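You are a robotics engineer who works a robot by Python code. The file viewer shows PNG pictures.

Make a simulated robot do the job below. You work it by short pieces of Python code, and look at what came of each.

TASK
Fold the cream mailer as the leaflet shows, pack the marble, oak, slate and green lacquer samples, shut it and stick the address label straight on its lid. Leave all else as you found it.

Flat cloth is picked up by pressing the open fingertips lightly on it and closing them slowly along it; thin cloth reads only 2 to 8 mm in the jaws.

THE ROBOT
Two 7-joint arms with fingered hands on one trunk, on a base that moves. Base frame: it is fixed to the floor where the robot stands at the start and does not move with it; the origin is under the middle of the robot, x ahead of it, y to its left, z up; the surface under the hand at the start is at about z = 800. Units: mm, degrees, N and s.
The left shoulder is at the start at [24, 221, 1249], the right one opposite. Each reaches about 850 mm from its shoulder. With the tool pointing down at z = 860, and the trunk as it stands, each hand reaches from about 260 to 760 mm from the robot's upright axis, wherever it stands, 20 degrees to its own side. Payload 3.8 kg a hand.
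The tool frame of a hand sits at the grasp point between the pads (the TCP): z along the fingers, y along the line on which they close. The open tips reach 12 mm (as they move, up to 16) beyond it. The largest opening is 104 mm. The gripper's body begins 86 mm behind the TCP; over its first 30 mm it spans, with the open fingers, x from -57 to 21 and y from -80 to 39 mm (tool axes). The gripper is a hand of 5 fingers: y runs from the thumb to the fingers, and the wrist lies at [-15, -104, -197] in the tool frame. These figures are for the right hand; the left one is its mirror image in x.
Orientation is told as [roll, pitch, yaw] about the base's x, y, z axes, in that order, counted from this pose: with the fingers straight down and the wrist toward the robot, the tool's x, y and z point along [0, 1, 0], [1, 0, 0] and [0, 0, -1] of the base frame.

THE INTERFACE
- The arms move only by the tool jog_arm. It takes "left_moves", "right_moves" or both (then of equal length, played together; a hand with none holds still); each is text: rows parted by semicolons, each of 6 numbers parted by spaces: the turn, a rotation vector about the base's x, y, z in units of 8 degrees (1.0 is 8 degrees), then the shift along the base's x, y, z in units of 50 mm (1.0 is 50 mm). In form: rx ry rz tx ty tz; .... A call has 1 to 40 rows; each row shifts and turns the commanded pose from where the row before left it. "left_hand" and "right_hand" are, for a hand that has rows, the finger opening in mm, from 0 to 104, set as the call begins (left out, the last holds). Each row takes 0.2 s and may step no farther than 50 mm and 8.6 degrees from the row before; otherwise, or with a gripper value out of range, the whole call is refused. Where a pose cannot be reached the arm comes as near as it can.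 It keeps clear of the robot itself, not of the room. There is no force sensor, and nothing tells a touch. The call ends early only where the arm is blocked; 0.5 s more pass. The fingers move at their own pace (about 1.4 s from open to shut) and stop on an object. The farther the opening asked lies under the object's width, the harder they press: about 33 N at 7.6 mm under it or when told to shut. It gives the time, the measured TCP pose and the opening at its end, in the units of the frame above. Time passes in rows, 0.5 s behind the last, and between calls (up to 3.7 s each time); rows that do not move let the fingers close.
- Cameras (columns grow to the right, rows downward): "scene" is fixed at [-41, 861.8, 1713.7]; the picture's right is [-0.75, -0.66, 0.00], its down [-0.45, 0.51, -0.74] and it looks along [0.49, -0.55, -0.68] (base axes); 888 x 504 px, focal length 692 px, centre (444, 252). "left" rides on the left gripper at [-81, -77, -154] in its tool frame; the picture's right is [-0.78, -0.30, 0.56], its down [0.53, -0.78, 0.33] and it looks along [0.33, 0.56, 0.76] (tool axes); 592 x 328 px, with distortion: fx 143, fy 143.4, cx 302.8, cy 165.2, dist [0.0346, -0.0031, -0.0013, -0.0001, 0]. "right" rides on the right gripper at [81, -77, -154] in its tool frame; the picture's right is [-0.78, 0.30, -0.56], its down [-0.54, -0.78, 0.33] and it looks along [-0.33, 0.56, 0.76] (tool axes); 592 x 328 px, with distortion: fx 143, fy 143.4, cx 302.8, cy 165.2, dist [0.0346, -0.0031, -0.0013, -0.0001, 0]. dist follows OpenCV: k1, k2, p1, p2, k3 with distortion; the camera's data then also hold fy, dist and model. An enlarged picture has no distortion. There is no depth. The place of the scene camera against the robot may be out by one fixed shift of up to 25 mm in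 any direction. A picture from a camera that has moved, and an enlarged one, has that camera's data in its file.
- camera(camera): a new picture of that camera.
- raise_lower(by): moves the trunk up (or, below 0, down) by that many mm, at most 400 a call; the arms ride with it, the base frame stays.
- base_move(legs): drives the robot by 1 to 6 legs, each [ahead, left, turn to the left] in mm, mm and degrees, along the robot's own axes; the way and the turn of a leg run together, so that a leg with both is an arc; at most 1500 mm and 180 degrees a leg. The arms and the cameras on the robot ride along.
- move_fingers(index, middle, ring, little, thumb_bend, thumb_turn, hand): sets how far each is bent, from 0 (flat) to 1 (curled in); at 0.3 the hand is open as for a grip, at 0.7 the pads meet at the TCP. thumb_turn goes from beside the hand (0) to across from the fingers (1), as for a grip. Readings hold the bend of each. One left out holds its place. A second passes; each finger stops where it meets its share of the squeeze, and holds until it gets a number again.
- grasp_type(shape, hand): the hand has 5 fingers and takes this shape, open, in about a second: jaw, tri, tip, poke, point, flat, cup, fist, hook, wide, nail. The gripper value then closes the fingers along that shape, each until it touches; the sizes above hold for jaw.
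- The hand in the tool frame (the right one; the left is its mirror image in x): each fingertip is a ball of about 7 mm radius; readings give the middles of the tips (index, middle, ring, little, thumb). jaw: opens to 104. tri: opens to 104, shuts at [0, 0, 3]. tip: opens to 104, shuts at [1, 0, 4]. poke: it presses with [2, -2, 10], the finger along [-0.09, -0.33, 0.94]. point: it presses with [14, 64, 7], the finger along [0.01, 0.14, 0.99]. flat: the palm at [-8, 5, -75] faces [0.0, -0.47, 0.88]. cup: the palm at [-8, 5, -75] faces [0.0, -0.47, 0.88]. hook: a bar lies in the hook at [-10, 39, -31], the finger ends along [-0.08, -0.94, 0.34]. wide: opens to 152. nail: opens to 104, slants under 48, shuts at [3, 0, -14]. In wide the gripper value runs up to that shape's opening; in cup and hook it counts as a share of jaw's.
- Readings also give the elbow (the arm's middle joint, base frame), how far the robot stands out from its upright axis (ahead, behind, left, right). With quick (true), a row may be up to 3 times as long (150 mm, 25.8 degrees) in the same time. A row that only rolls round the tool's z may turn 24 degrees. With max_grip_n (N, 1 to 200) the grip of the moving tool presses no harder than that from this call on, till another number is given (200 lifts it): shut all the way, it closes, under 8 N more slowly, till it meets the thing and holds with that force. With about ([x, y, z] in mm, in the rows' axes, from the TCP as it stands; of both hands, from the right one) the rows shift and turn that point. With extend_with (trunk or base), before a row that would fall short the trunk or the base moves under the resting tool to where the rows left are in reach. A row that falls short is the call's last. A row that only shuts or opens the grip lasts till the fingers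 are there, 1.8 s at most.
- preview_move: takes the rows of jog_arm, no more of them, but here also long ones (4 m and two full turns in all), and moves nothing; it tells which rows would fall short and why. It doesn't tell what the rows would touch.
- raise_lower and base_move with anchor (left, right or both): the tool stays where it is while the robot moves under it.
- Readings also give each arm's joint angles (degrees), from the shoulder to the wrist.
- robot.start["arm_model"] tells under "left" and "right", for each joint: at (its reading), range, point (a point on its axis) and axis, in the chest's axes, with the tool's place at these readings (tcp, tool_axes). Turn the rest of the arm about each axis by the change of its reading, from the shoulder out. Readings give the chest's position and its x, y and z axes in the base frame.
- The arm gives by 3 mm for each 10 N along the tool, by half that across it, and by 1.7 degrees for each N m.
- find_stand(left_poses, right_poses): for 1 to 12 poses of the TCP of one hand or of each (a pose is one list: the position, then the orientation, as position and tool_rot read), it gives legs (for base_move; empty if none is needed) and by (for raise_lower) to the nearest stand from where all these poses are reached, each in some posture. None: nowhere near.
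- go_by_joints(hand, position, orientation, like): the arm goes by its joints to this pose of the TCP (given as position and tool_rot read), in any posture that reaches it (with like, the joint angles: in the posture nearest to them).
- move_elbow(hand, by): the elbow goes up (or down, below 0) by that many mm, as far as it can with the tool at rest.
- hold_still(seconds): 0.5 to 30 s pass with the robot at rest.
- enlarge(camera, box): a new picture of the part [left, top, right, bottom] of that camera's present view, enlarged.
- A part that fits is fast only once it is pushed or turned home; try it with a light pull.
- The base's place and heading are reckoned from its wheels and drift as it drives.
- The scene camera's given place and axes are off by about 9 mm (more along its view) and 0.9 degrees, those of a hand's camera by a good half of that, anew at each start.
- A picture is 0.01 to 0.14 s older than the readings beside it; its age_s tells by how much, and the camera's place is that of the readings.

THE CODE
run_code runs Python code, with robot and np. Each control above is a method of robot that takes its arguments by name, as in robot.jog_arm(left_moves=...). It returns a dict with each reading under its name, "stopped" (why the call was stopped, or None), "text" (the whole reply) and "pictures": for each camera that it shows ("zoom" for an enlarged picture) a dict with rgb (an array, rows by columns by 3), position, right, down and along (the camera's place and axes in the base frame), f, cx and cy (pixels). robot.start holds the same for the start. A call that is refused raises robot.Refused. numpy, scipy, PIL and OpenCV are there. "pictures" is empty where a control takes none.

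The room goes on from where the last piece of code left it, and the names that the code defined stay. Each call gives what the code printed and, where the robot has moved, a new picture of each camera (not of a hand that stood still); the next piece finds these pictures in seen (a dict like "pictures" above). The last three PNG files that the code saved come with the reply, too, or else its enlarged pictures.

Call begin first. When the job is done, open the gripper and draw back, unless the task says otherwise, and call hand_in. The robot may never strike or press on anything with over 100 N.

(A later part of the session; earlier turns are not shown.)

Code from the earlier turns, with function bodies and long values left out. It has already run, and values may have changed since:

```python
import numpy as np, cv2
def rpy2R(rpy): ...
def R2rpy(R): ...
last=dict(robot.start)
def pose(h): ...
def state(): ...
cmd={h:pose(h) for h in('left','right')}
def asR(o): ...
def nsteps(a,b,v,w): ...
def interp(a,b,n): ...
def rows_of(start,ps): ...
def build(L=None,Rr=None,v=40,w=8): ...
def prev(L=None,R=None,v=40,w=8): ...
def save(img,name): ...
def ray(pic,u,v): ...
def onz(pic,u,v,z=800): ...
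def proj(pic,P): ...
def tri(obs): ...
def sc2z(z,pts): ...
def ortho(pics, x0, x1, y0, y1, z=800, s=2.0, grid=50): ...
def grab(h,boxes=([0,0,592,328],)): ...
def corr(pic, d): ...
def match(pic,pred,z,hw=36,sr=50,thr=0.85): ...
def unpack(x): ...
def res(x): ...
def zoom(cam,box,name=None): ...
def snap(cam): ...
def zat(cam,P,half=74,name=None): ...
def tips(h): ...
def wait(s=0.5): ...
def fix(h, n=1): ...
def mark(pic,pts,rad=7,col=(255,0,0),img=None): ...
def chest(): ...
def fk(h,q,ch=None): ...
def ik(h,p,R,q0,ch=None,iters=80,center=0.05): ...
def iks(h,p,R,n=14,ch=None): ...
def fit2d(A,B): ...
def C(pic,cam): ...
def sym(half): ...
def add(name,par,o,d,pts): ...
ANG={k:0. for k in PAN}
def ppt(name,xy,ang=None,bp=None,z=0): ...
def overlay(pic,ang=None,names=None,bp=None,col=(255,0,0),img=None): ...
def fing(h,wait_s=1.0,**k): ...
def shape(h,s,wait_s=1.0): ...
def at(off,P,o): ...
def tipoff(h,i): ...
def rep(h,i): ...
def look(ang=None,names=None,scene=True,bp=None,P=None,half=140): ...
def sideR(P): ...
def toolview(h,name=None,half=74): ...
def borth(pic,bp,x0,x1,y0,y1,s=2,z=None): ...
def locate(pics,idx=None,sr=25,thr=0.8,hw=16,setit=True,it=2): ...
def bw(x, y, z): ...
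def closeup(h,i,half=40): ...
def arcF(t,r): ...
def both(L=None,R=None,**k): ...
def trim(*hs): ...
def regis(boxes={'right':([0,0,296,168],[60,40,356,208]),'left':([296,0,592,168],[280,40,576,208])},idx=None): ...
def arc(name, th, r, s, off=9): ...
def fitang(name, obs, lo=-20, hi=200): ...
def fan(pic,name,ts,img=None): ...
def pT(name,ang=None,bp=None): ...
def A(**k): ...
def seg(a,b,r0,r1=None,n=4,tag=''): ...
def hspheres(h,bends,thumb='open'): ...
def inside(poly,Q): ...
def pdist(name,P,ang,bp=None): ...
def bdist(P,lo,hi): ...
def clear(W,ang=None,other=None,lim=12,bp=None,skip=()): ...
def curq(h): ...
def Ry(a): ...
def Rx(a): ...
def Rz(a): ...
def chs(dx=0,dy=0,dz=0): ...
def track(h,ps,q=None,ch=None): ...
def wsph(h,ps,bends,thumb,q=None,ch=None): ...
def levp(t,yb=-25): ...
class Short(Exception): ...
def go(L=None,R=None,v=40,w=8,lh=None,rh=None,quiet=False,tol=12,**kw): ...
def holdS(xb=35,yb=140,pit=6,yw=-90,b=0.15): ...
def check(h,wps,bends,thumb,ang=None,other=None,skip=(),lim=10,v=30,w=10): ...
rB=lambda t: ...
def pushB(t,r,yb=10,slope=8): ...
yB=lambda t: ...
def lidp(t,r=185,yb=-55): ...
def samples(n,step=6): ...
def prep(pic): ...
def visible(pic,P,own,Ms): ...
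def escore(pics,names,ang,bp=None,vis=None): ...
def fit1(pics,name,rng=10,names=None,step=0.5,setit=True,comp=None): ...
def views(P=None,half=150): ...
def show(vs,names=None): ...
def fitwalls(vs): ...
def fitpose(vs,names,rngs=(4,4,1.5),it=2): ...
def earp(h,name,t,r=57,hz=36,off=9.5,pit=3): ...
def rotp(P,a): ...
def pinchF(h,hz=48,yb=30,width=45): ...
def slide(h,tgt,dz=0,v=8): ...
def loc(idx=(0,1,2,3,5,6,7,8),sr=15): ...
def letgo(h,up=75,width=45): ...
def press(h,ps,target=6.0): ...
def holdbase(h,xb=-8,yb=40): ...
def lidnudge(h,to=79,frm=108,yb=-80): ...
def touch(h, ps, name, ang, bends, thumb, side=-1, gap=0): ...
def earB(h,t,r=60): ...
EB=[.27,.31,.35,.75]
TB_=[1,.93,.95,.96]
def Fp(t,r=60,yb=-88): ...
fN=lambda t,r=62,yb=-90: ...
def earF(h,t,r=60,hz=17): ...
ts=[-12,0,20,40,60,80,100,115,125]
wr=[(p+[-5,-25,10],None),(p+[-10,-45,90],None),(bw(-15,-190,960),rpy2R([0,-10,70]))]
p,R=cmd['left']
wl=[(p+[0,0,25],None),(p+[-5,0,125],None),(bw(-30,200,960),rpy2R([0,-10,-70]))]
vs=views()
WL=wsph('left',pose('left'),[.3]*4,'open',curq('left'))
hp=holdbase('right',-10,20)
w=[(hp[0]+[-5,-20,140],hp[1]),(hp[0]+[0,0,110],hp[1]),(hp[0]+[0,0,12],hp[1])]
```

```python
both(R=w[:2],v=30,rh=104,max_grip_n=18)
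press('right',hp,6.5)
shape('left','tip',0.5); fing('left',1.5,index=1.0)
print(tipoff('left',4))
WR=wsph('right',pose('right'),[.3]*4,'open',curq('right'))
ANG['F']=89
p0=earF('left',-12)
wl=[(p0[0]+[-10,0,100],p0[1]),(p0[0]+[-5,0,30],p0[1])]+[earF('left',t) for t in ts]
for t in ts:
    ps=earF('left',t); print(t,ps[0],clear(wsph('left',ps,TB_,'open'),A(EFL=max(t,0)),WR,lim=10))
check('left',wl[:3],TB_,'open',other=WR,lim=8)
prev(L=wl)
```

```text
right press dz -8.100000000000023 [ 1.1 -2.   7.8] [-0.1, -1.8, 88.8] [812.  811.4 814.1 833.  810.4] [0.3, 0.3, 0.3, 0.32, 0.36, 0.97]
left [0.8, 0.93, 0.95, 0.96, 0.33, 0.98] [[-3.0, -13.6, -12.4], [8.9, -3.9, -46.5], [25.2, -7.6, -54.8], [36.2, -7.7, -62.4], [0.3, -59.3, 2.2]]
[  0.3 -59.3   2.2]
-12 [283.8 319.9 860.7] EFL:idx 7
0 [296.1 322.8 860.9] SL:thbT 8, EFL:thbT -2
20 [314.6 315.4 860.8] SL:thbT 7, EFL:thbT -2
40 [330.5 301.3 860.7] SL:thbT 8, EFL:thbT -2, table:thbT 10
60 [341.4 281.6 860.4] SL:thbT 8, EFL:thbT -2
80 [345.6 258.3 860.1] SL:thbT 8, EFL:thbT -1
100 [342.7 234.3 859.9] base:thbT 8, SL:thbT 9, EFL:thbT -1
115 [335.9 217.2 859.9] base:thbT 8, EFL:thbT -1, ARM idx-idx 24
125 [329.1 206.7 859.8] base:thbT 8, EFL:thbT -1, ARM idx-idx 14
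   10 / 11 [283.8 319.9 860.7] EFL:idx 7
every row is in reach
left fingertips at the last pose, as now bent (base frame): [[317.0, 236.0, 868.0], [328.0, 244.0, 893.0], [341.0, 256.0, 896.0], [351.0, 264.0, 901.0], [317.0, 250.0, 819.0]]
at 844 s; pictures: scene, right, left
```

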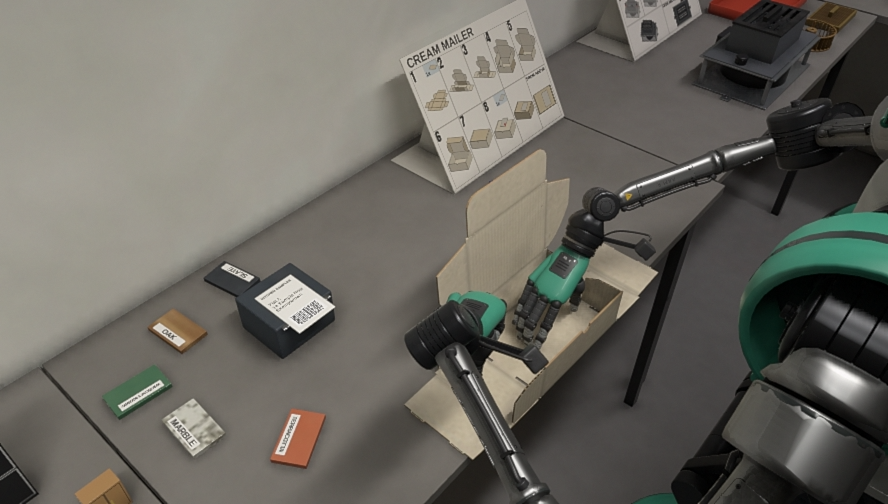

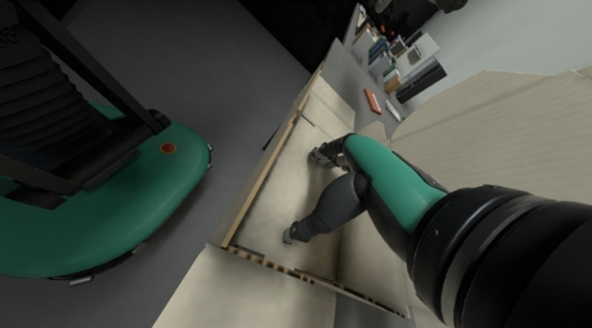

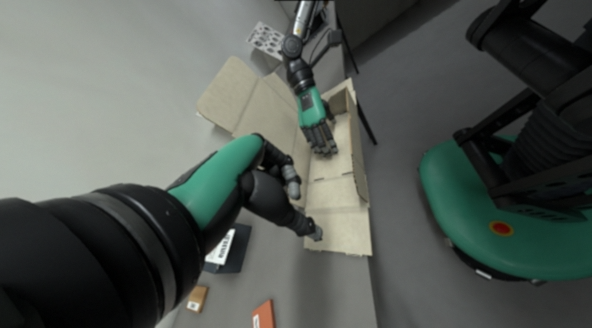

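```python
wait(1.5); print(last['left_bend'])
both(L=wl[:3],v=30); trim('left'); rep('left',4)
both(L=[earF('left',t,hz=18) for t in [0,15,30,45]],v=8,w=4); rep('left',4)
ANG['EFL']=45
vs=views(); print(fit1(vs,'F',8,['F']),fit1(vs,'EFL',12)); show(vs)
```

```text
[0.99, 0.93, 0.95, 0.96, 0.33, 0.99]
left tip [246.6 334.  816. ] tcp err [ 0.6 -0.8 -1.5] rot [-0.1, -44.6, -21.1] off [0.3, -59.3, 2.2] [1.0, 0.93, 0.95, 0.96, 0.33, 0.99]
left tip [300.8 326.5 819.3] tcp err [-0.5  1.   0.3] rot [-0.2, -43.0, -42.0] off [-0.3, -60.7, 1.6] [1.0, 0.93, 0.95, 0.96, 0.33, 0.99]
(92.5, 2.2) (43.5, 1.3)
at 855 s; pictures: scene, left, a.png, b.png
```

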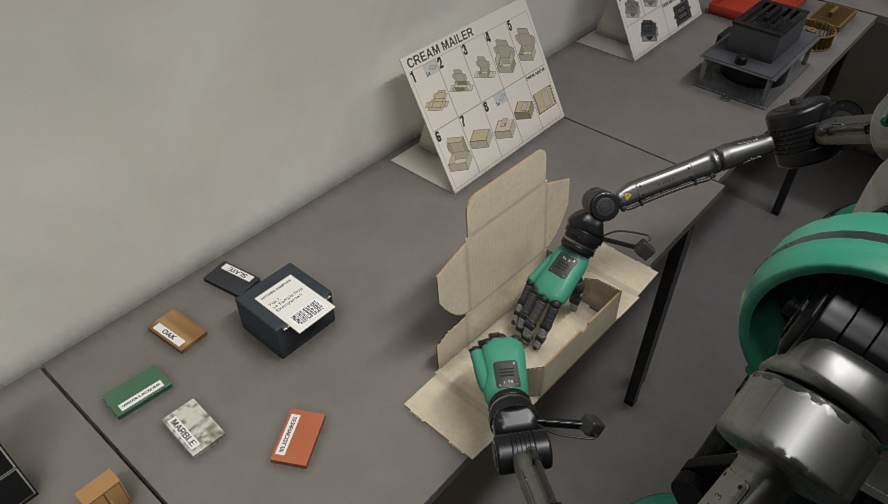

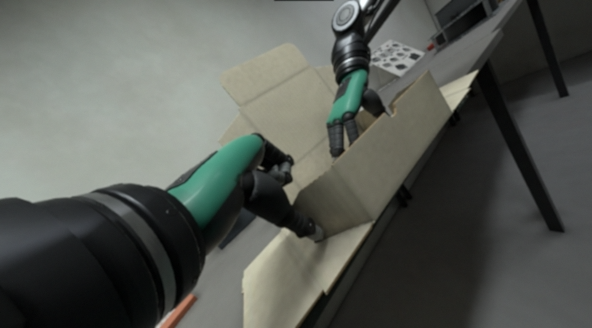

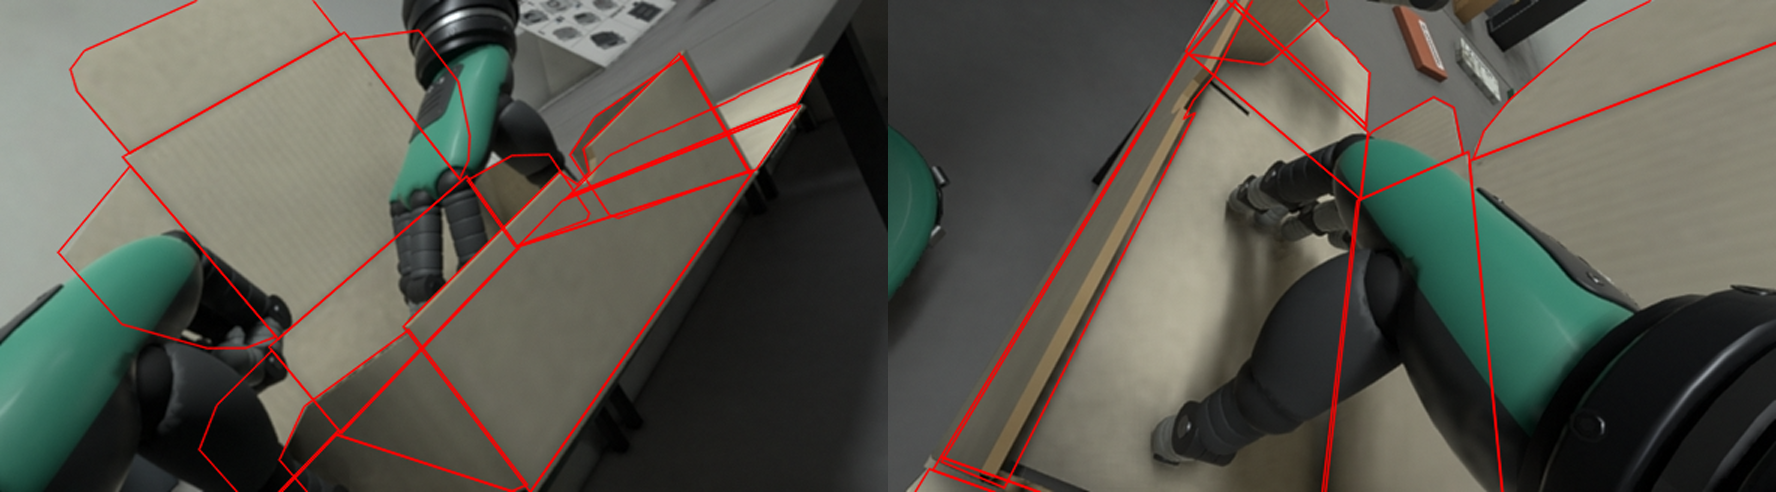

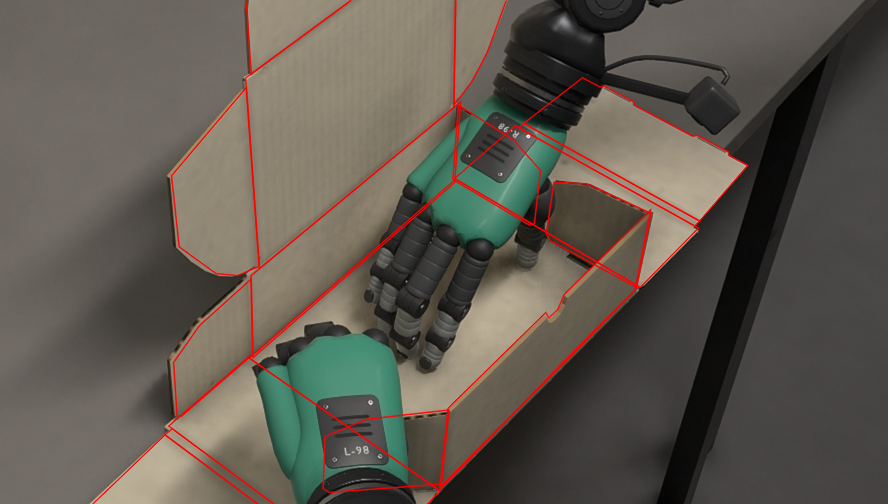

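```python
ANG['F']=89.5
both(L=[earF('left',t,hz=17) for t in [60,75,90,100]],v=8,w=4); rep('left',4)
ANG['EFL']=100
vs=views(); print(fit1(vs,'F',8,['F']),fit1(vs,'EFL',12)); show(vs)
```

```text
left tip [325.5 275.  819.4] tcp err [-0.9  0.   0.9] rot [-0.1, -41.8, -66.8] off [0.9, -60.0, 1.2] [1.0, 0.93, 0.95, 0.96, 0.33, 0.99]
(93.0, 2.5) (99.0, 1.7)
at 861 s; pictures: scene, left, a.png, b.png
```

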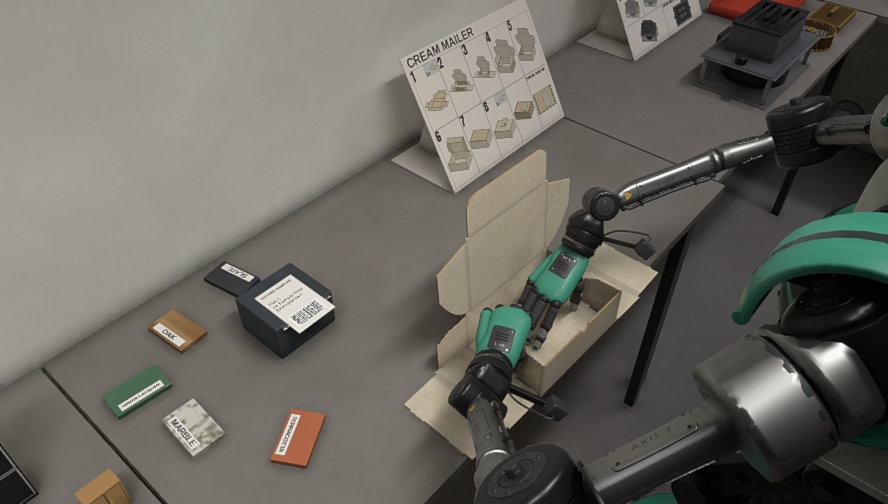

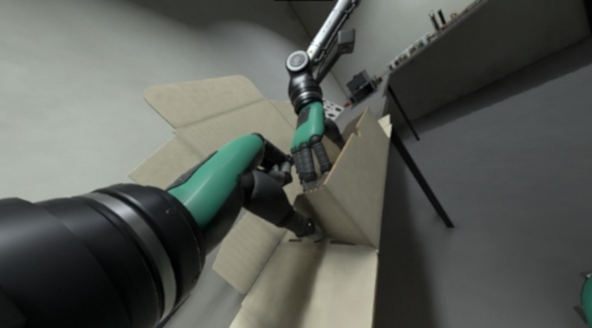

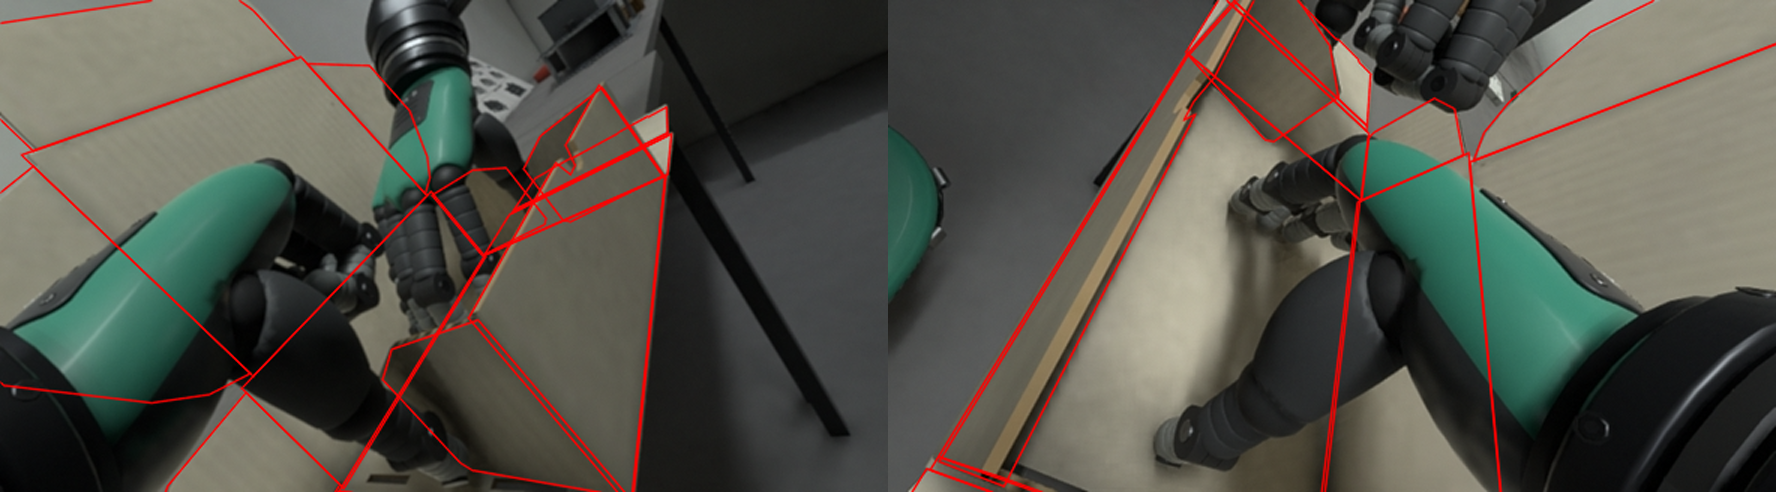

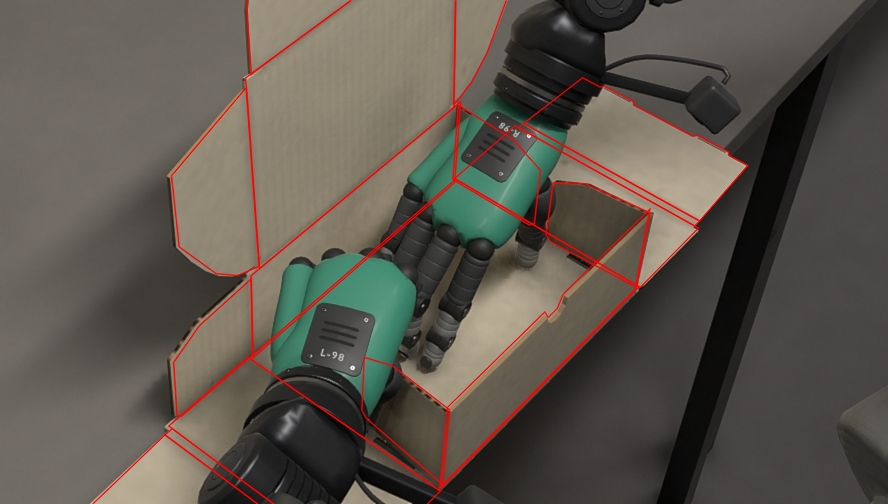

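```python
ANG['F']=91
both(L=[earF('left',t,hz=19) for t in [112,124]],v=8,w=4); rep('left',4)
ANG['EFL']=123
vs=views(); print(fit1(vs,'F',8,['F']),fit1(vs,'EFL',12))
ANG['F']=91
both(L=[earF('left',t,hz=19) for t in [110,95,80,68]],v=10,w=5)
ANG['EFL']=92
vs=views(); print(fit1(vs,'F',8,['F']),fit1(vs,'EFL',12),fit1(vs,'B',8,['EBL']),fit1(vs,'lid',8,['DL','DR','T'])); show(vs)
```

```text
left tip [320.2 250.8 821.6] tcp err [-0.3  0.4  2.7] rot [-0.2, -41.9, -75.7] off [0.9, -60.0, 1.2] [1.0, 0.93, 0.95, 0.96, 0.33, 1.0]
(92.5, 2.6) (126.5, 1.6)
(91.5, 1.8) (85.5, 1.6) (85.0, 1.4) (-1.0, 1.8)
at 869 s; pictures: scene, left, a.png, b.png
```

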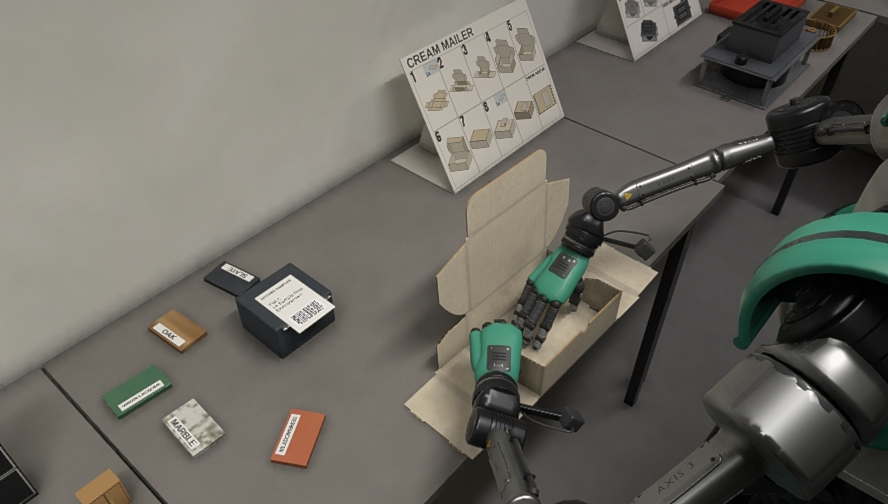

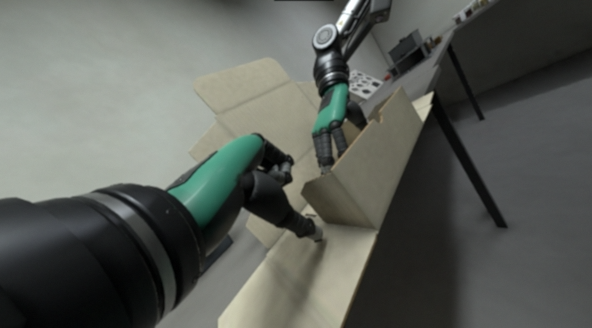

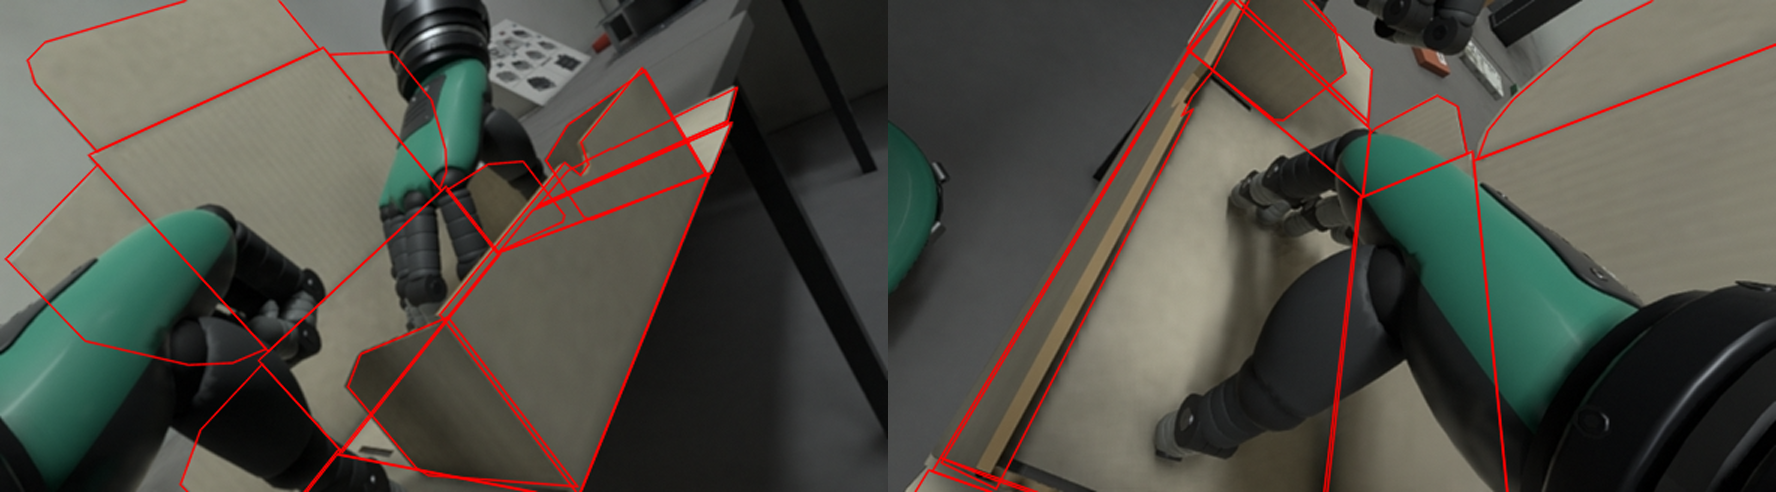

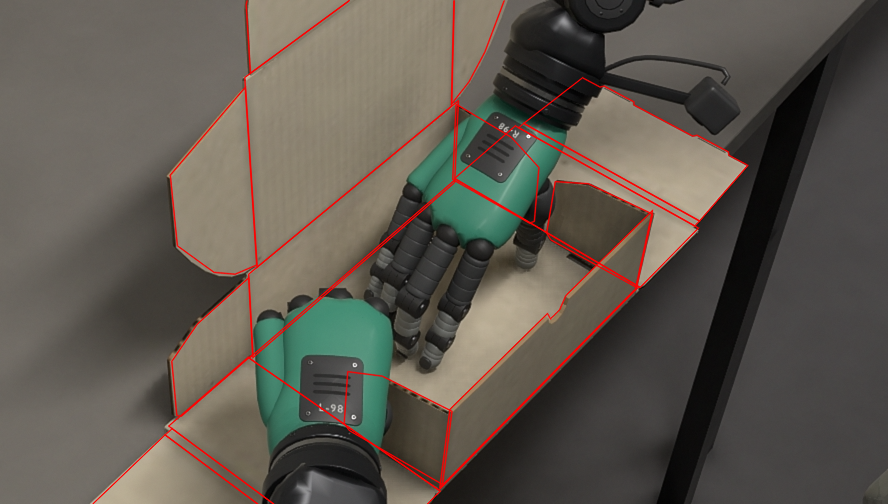

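```python
ANG['B']=86;ANG['lid']=-2
p,R=cmd['left']
wl=[(p+[-5,30,10],None),(p+[-15,70,80],None)]
check('left',wl,TB_,'open',other=WR)
both(L=wl,v=30)
shape('left','flat',0.5); fing('left',2.5,index=EB[0],middle=EB[1],ring=EB[2],little=EB[3])
tsB=[-14,0,15,30,45,60,75,90,105,118,126]
for t in tsB:
    ps=earB('left',t); print(t,ps[0],R2rpy(ps[1]),clear(wsph('left',ps,EB,'flat'),A(EBL=max(t,0)),WR,lim=9))
p0=earB('left',-14)
wl=[(p0[0]+[-30,110,70],p0[1]),(p0[0]+[5,60,12],p0[1]),p0]
check('left',wl,EB,'flat',other=WR,lim=10)
prev(L=wl+[earB('left',t) for t in tsB])
state()
```

```text
left [0.29, 0.31, 0.35, 0.74, 0.33, 0.14] [[-5.8, 59.4, 3.2], [10.8, 57.9, 4.2], [28.0, 53.1, 0.1], [44.4, -0.2, -18.5], [-42.6, 56.0, -47.0]]
-14 [397.  335.9 852.2] [-65.7   9.1 -18.9] 
0 [382.7 341.  853.2] [-65.7   9.1 -18.9] EBL:rngT -0
15 [366.2 339.5 854.4] [-65.7   9.1 -15.7] EBL:rngT -0
30 [349.9 333.6 855.5] [-65.7   9.1 -12.5] EBL:rngT -0
45 [336.2 324.1 856. ] [-62.7   8.   -9.3] EBL:idxT -0
60 [325.2 315.9 855.2] [-59.9   5.2  -7.2] EBL:idxT 0
75 [314.7 305.3 854.4] [-57.    2.5  -5.4] EBL:idxT 0
90 [305.2 293.9 853.6] [-54.   0.  -6.] EBL:idxT 0
105 [299.6 278.3 854.5] [-52.   0.  -6.] EFL:rngT 6, EBL:idxT 0
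118 [298.5 262.7 854.6] [-52.   0.  -6.] EFL:rng 1, EBL:idxT 0
126 [300.  252.8 854.4] [-52.   0.  -6.] EFL:rng 0, EBL:idxT -0
every row is in reach
left fingertips at the last pose, as now bent (base frame): [[357.0, 240.0, 858.0], [357.0, 250.0, 844.0], [354.0, 264.0, 833.0], [304.0, 293.0, 832.0], [356.0, 258.0, 917.0]]
left [330.3, 340.6, 942.9] [0.0, -42.9, -52.9] w 46.1 fingers J [31.1, 77.3, -71.1, 109.2, 28.2, 26.6, 28.4] el [-9.0, 661.6, 1207.7]
right [331.6, 144.6, 812.8] [-0.2, -1.9, 88.9] w 94.3 jaw J [53.0, 33.5, -83.3, 83.3, -88.6, 43.5, 125.6] el [135.1, -194.3, 1121.9]
t 878.0 base [-80.5, 163.4, -0.4] chest [-104.5, 163.9, 1283.5] stopped None
at 880 s; pictures: scene, left
```

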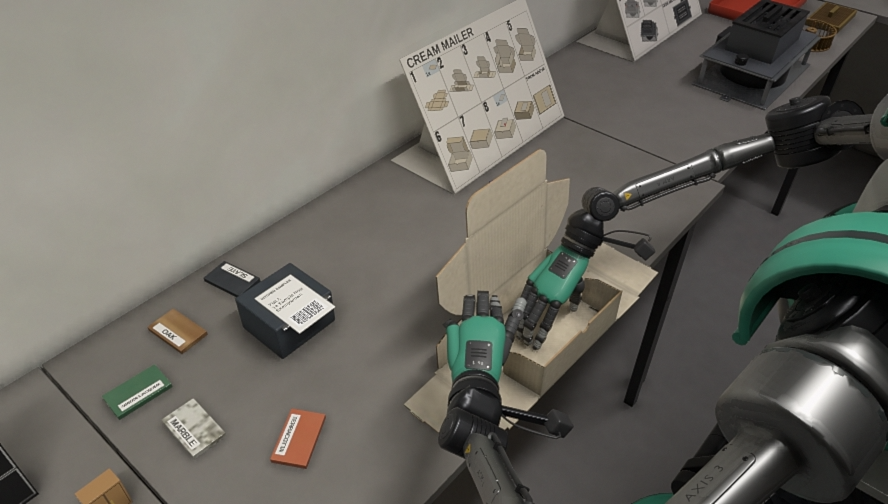

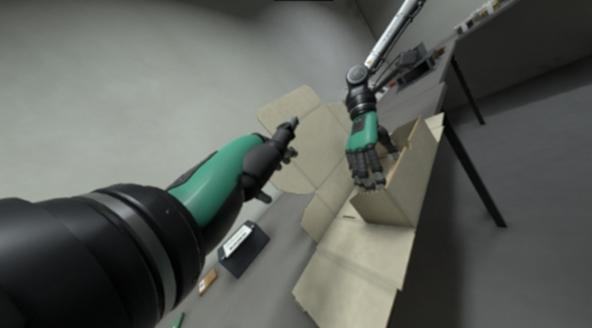

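```python
rB=lambda t: float(np.interp(t,[70,110],[60,50]))
for t in [75,90,105,118,126]:
    ps=earB('left',t,rB(t)); print(t,ps[0],clear(wsph('left',ps,EB,'flat'),A(EBL=max(t,0)),WR,lim=12))
both(L=wl,v=30); trim('left'); rep('left',2)
vs=views(); show(vs)
```

```text
75 [315.9 305.  854.3] EBL:idxT 0
90 [310.2 293.8 853.2] EBL:idxT -0
105 [308.1 280.4 853.9] EBL:idxT 0
118 [307.4 267.3 853.9] EFL:rng 11, EBL:idxT -0
126 [308.2 258.5 853.9] EFL:rng 10, EBL:idxT -0
left tip [446.7 331.2 817.7] tcp err [ 0.3  0.3 -0.8] rot [-65.7, 9.2, -19.1] off [28.0, 53.1, 0.1] [0.28, 0.31, 0.35, 0.74, 0.33, 0.14]
at 887 s; pictures: scene, left, a.png, b.png
```

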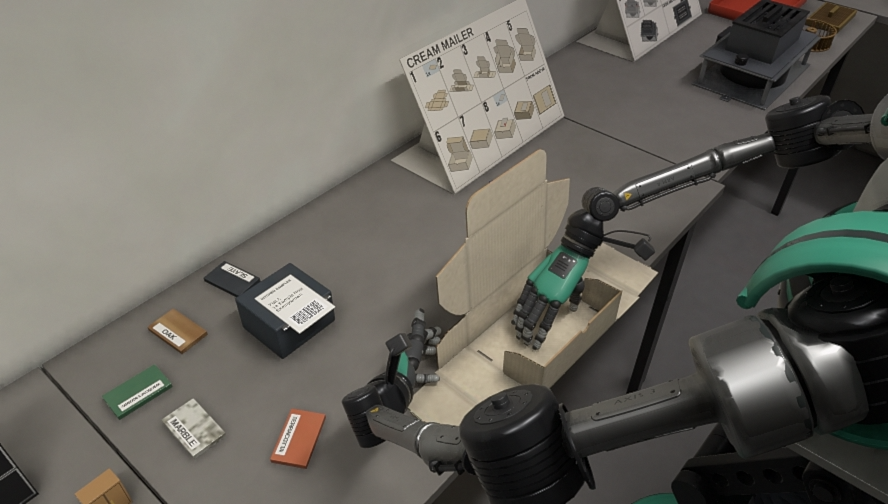

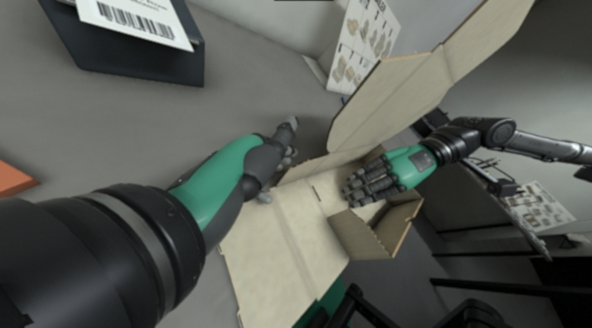

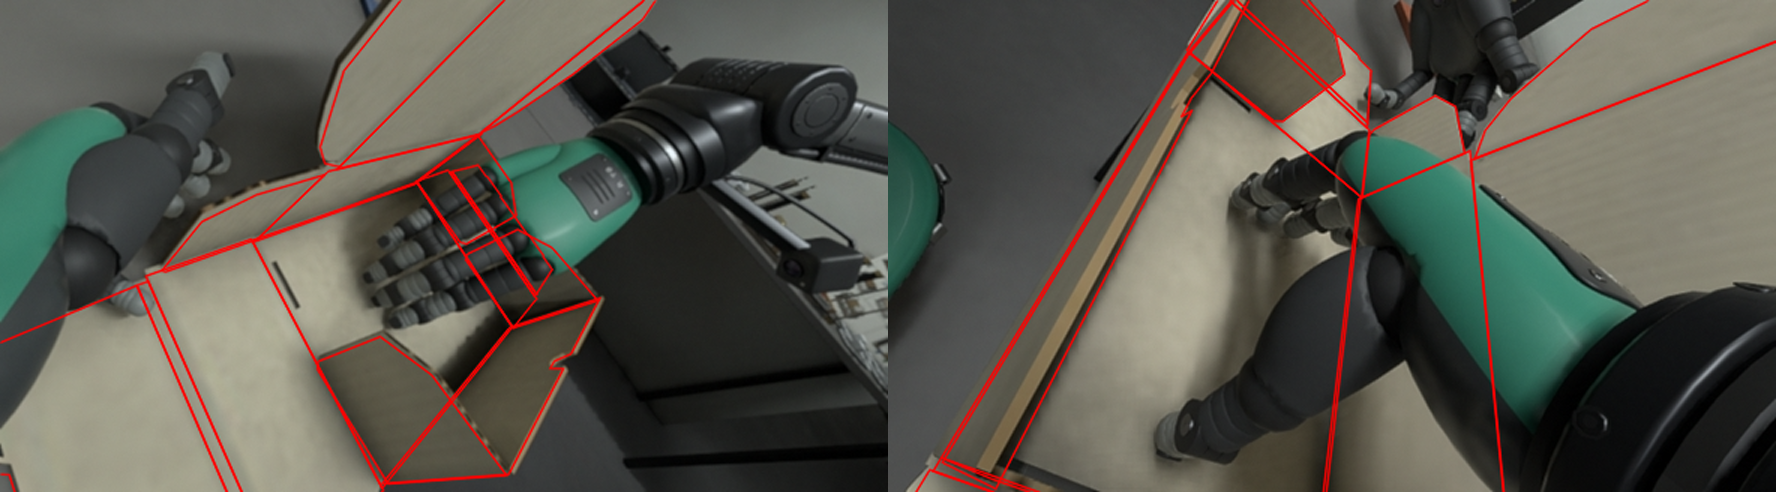

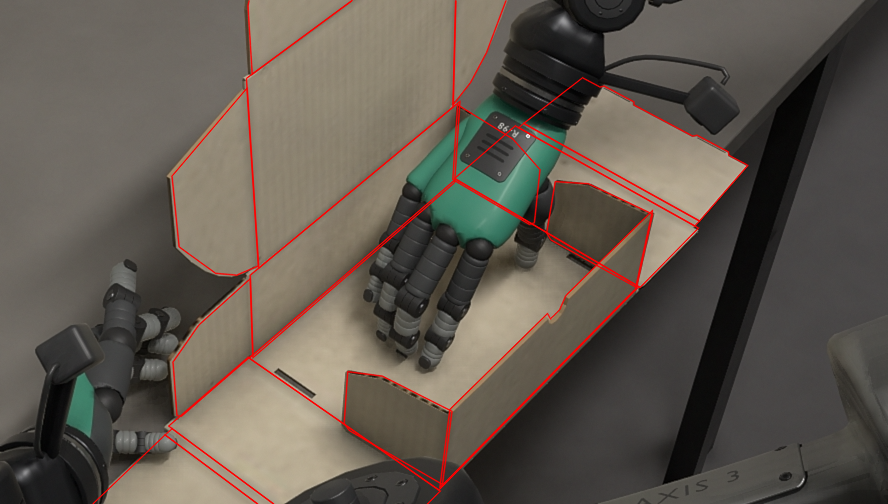

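```python
both(L=[earB('left',t,rB(t)) for t in [0,15,30,50]],v=8,w=4); rep('left',2)
ANG['EBL']=48
vs=views(); print(fit1(vs,'B',10,['DL','DR','T','lid']),fit1(vs,'EBL',14)); show(vs)
```

```text
left tip [384.5 328.2 824.2] tcp err [ 1.   1.2 -0.2] rot [-62.1, 7.2, -8.6] off [28.0, 53.1, 0.1] [0.25, 0.31, 0.35, 0.74, 0.33, 0.15]
(92.5, 2.8) (47.0, 1.4)
at 893 s; pictures: scene, left, a.png, b.png
```

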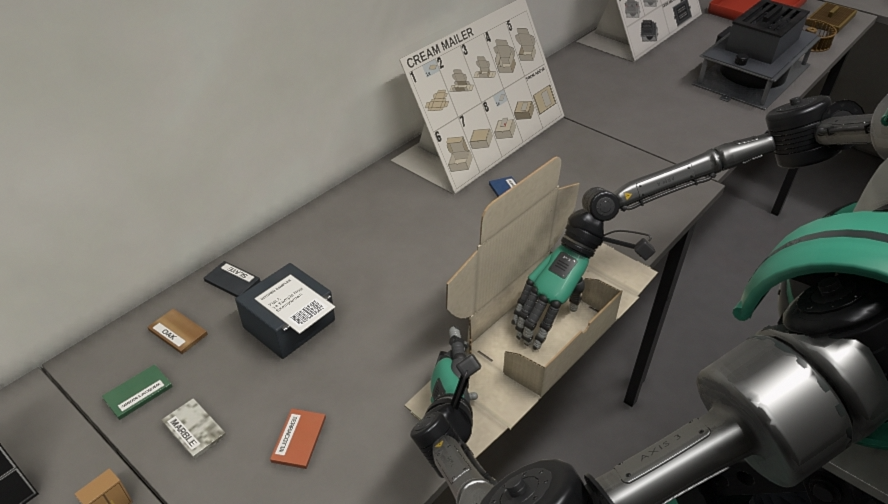

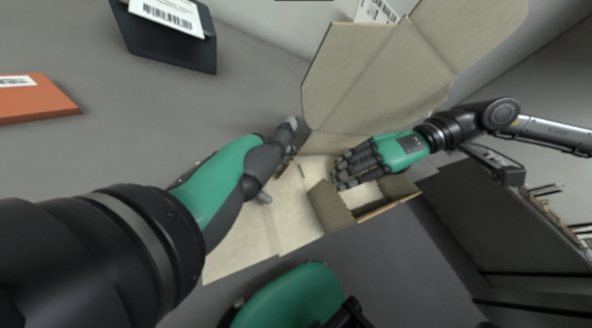

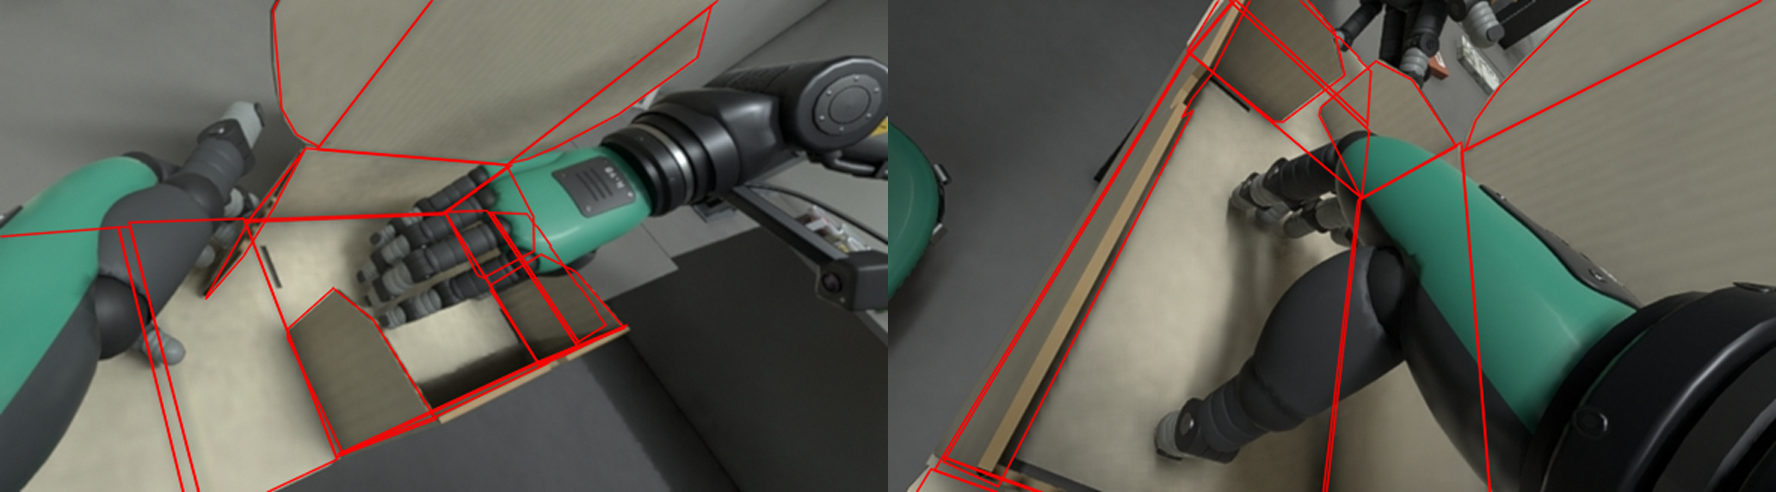

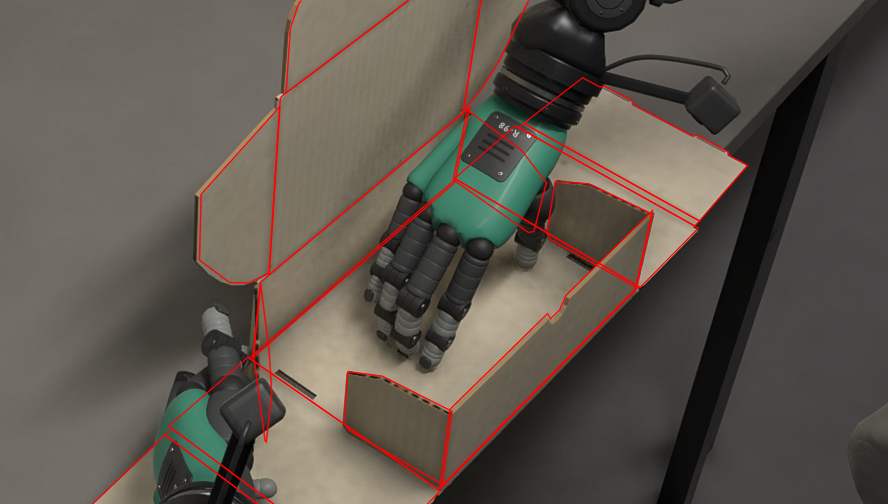

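```python
ANG['B']=90
both(L=[earB('left',t,rB(t)) for t in [62,75,88,98]],v=8,w=4); rep('left',2)
ANG['EBL']=95
vs=views(); print(fit1(vs,'B',10,['DL','DR','T','lid']),fit1(vs,'EBL',14)); show(vs)
```

```text
left tip [362.4 297.4 827.3] tcp err [ 1.2 -1.  -0.2] rot [-52.5, 0.1, -6.0] off [28.0, 53.1, 0.1] [0.29, 0.31, 0.35, 0.74, 0.33, 0.15]
(87.0, 2.0) (103.5, 1.7)
at 898 s; pictures: scene, left, a.png, b.png
```

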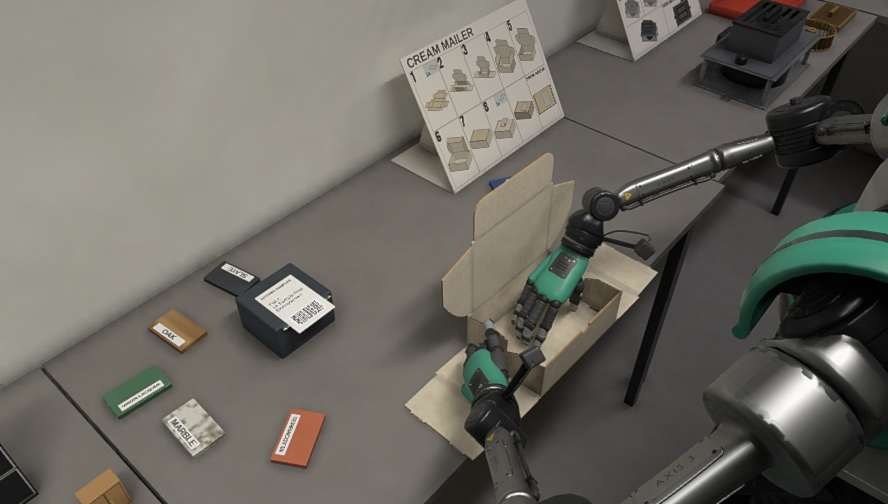

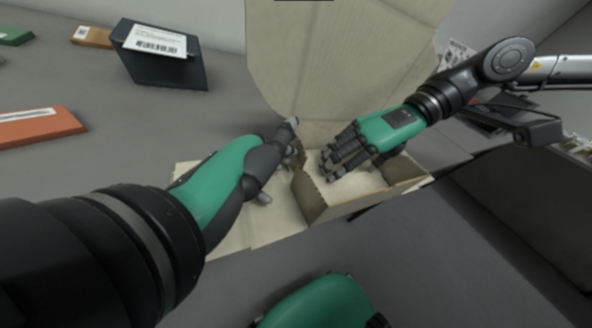

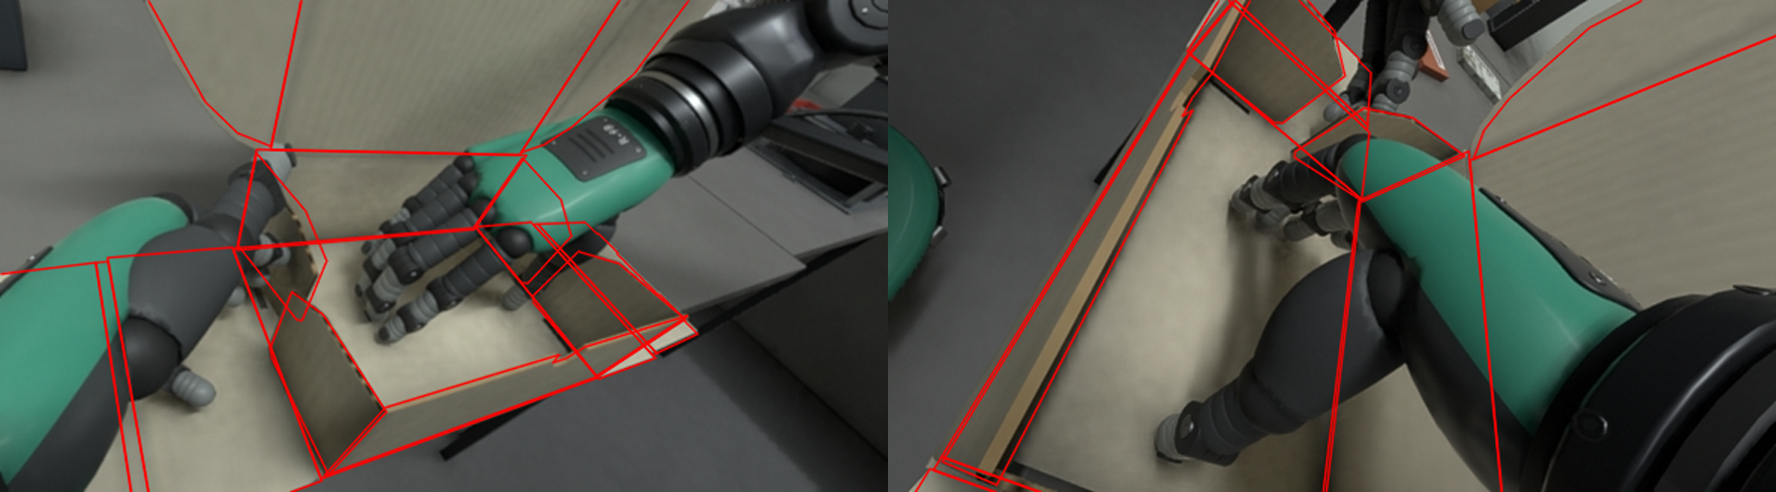

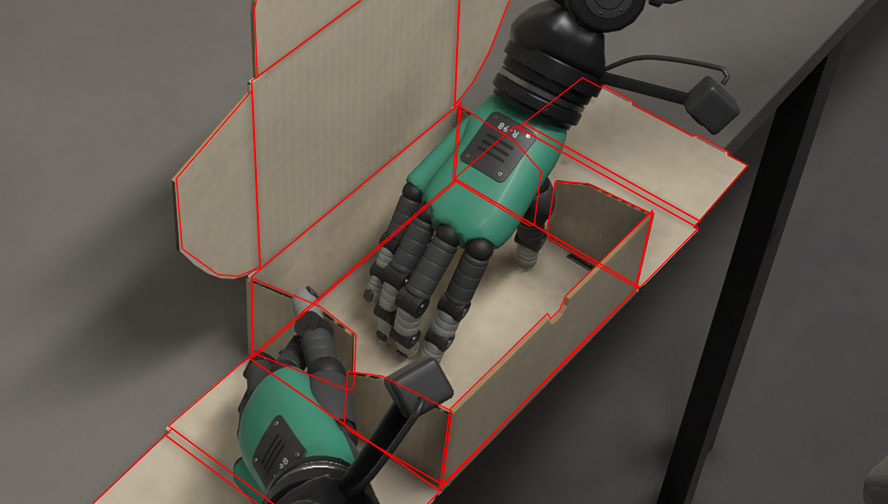

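```python
ANG['B']=87
both(L=[earB('left',t,rB(t)) for t in [110,121]],v=8,w=4); rep('left',2)
ANG['EBL']=122
vs=views(); print(fit1(vs,'B',10,['DL','DR','T','lid']),fit1(vs,'EBL',14)); show(vs)
```

```text
left tip [362.4 276.4 830.2] tcp err [ 0.9  0.5 -0.8] rot [-52.1, -0.2, -5.8] off [28.0, 53.1, 0.1] [0.26, 0.31, 0.35, 0.74, 0.33, 0.15]
(87.5, 2.7) (118.5, 1.1)
at 903 s; pictures: scene, left, a.png, b.png
```

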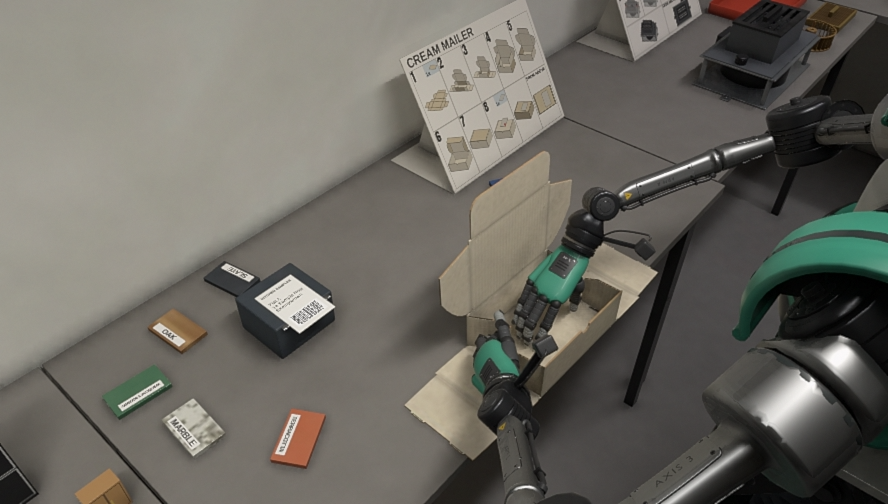

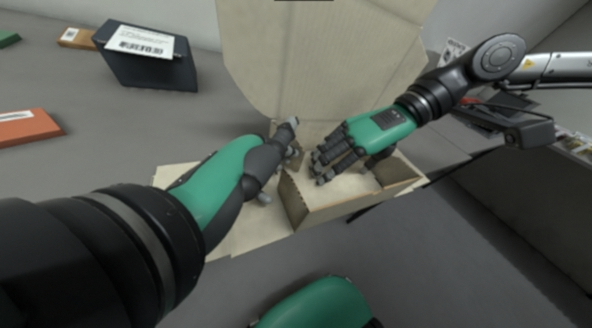

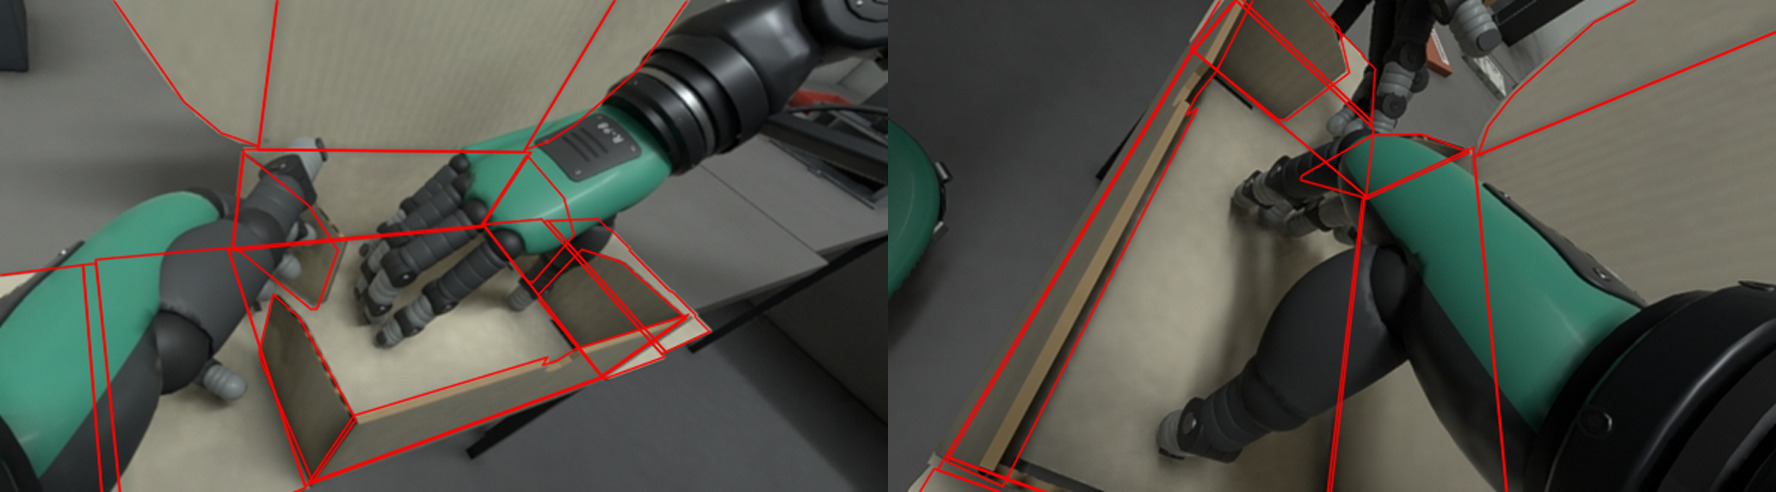

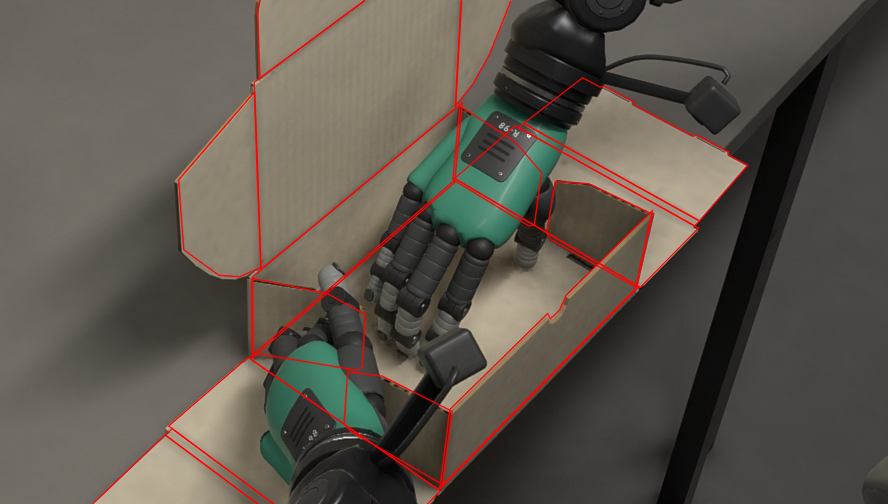

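```python
both(L=[earB('left',124,50)],v=8,w=4)
both(L=[earB('left',t,rB(t)) for t in [110,95,80,68]],v=10,w=5)
p,R=cmd['left']
ANG['EBL']=90
wl=[(p+[-5,45,15],None),(p+[-20,90,90],None)]
check('left',wl,EB,'flat',other=WR)
both(L=wl,v=25)
vs=views(); fitpose(vs,['SL','IL','SR','IR','PL','PR']); print(fit1(vs,'B',10,['DL','DR','T','lid']),fit1(vs,'EBL',14),fit1(vs,'EFL',8),fit1(vs,'F',8)); show(vs)
```

```text
pose [339.8 165.8  -1.2]
(86.5, 3.1) (91.5, 1.8) (85.0, 1.4) (91.5, 1.8)
at 911 s; pictures: scene, left, a.png, b.png
```

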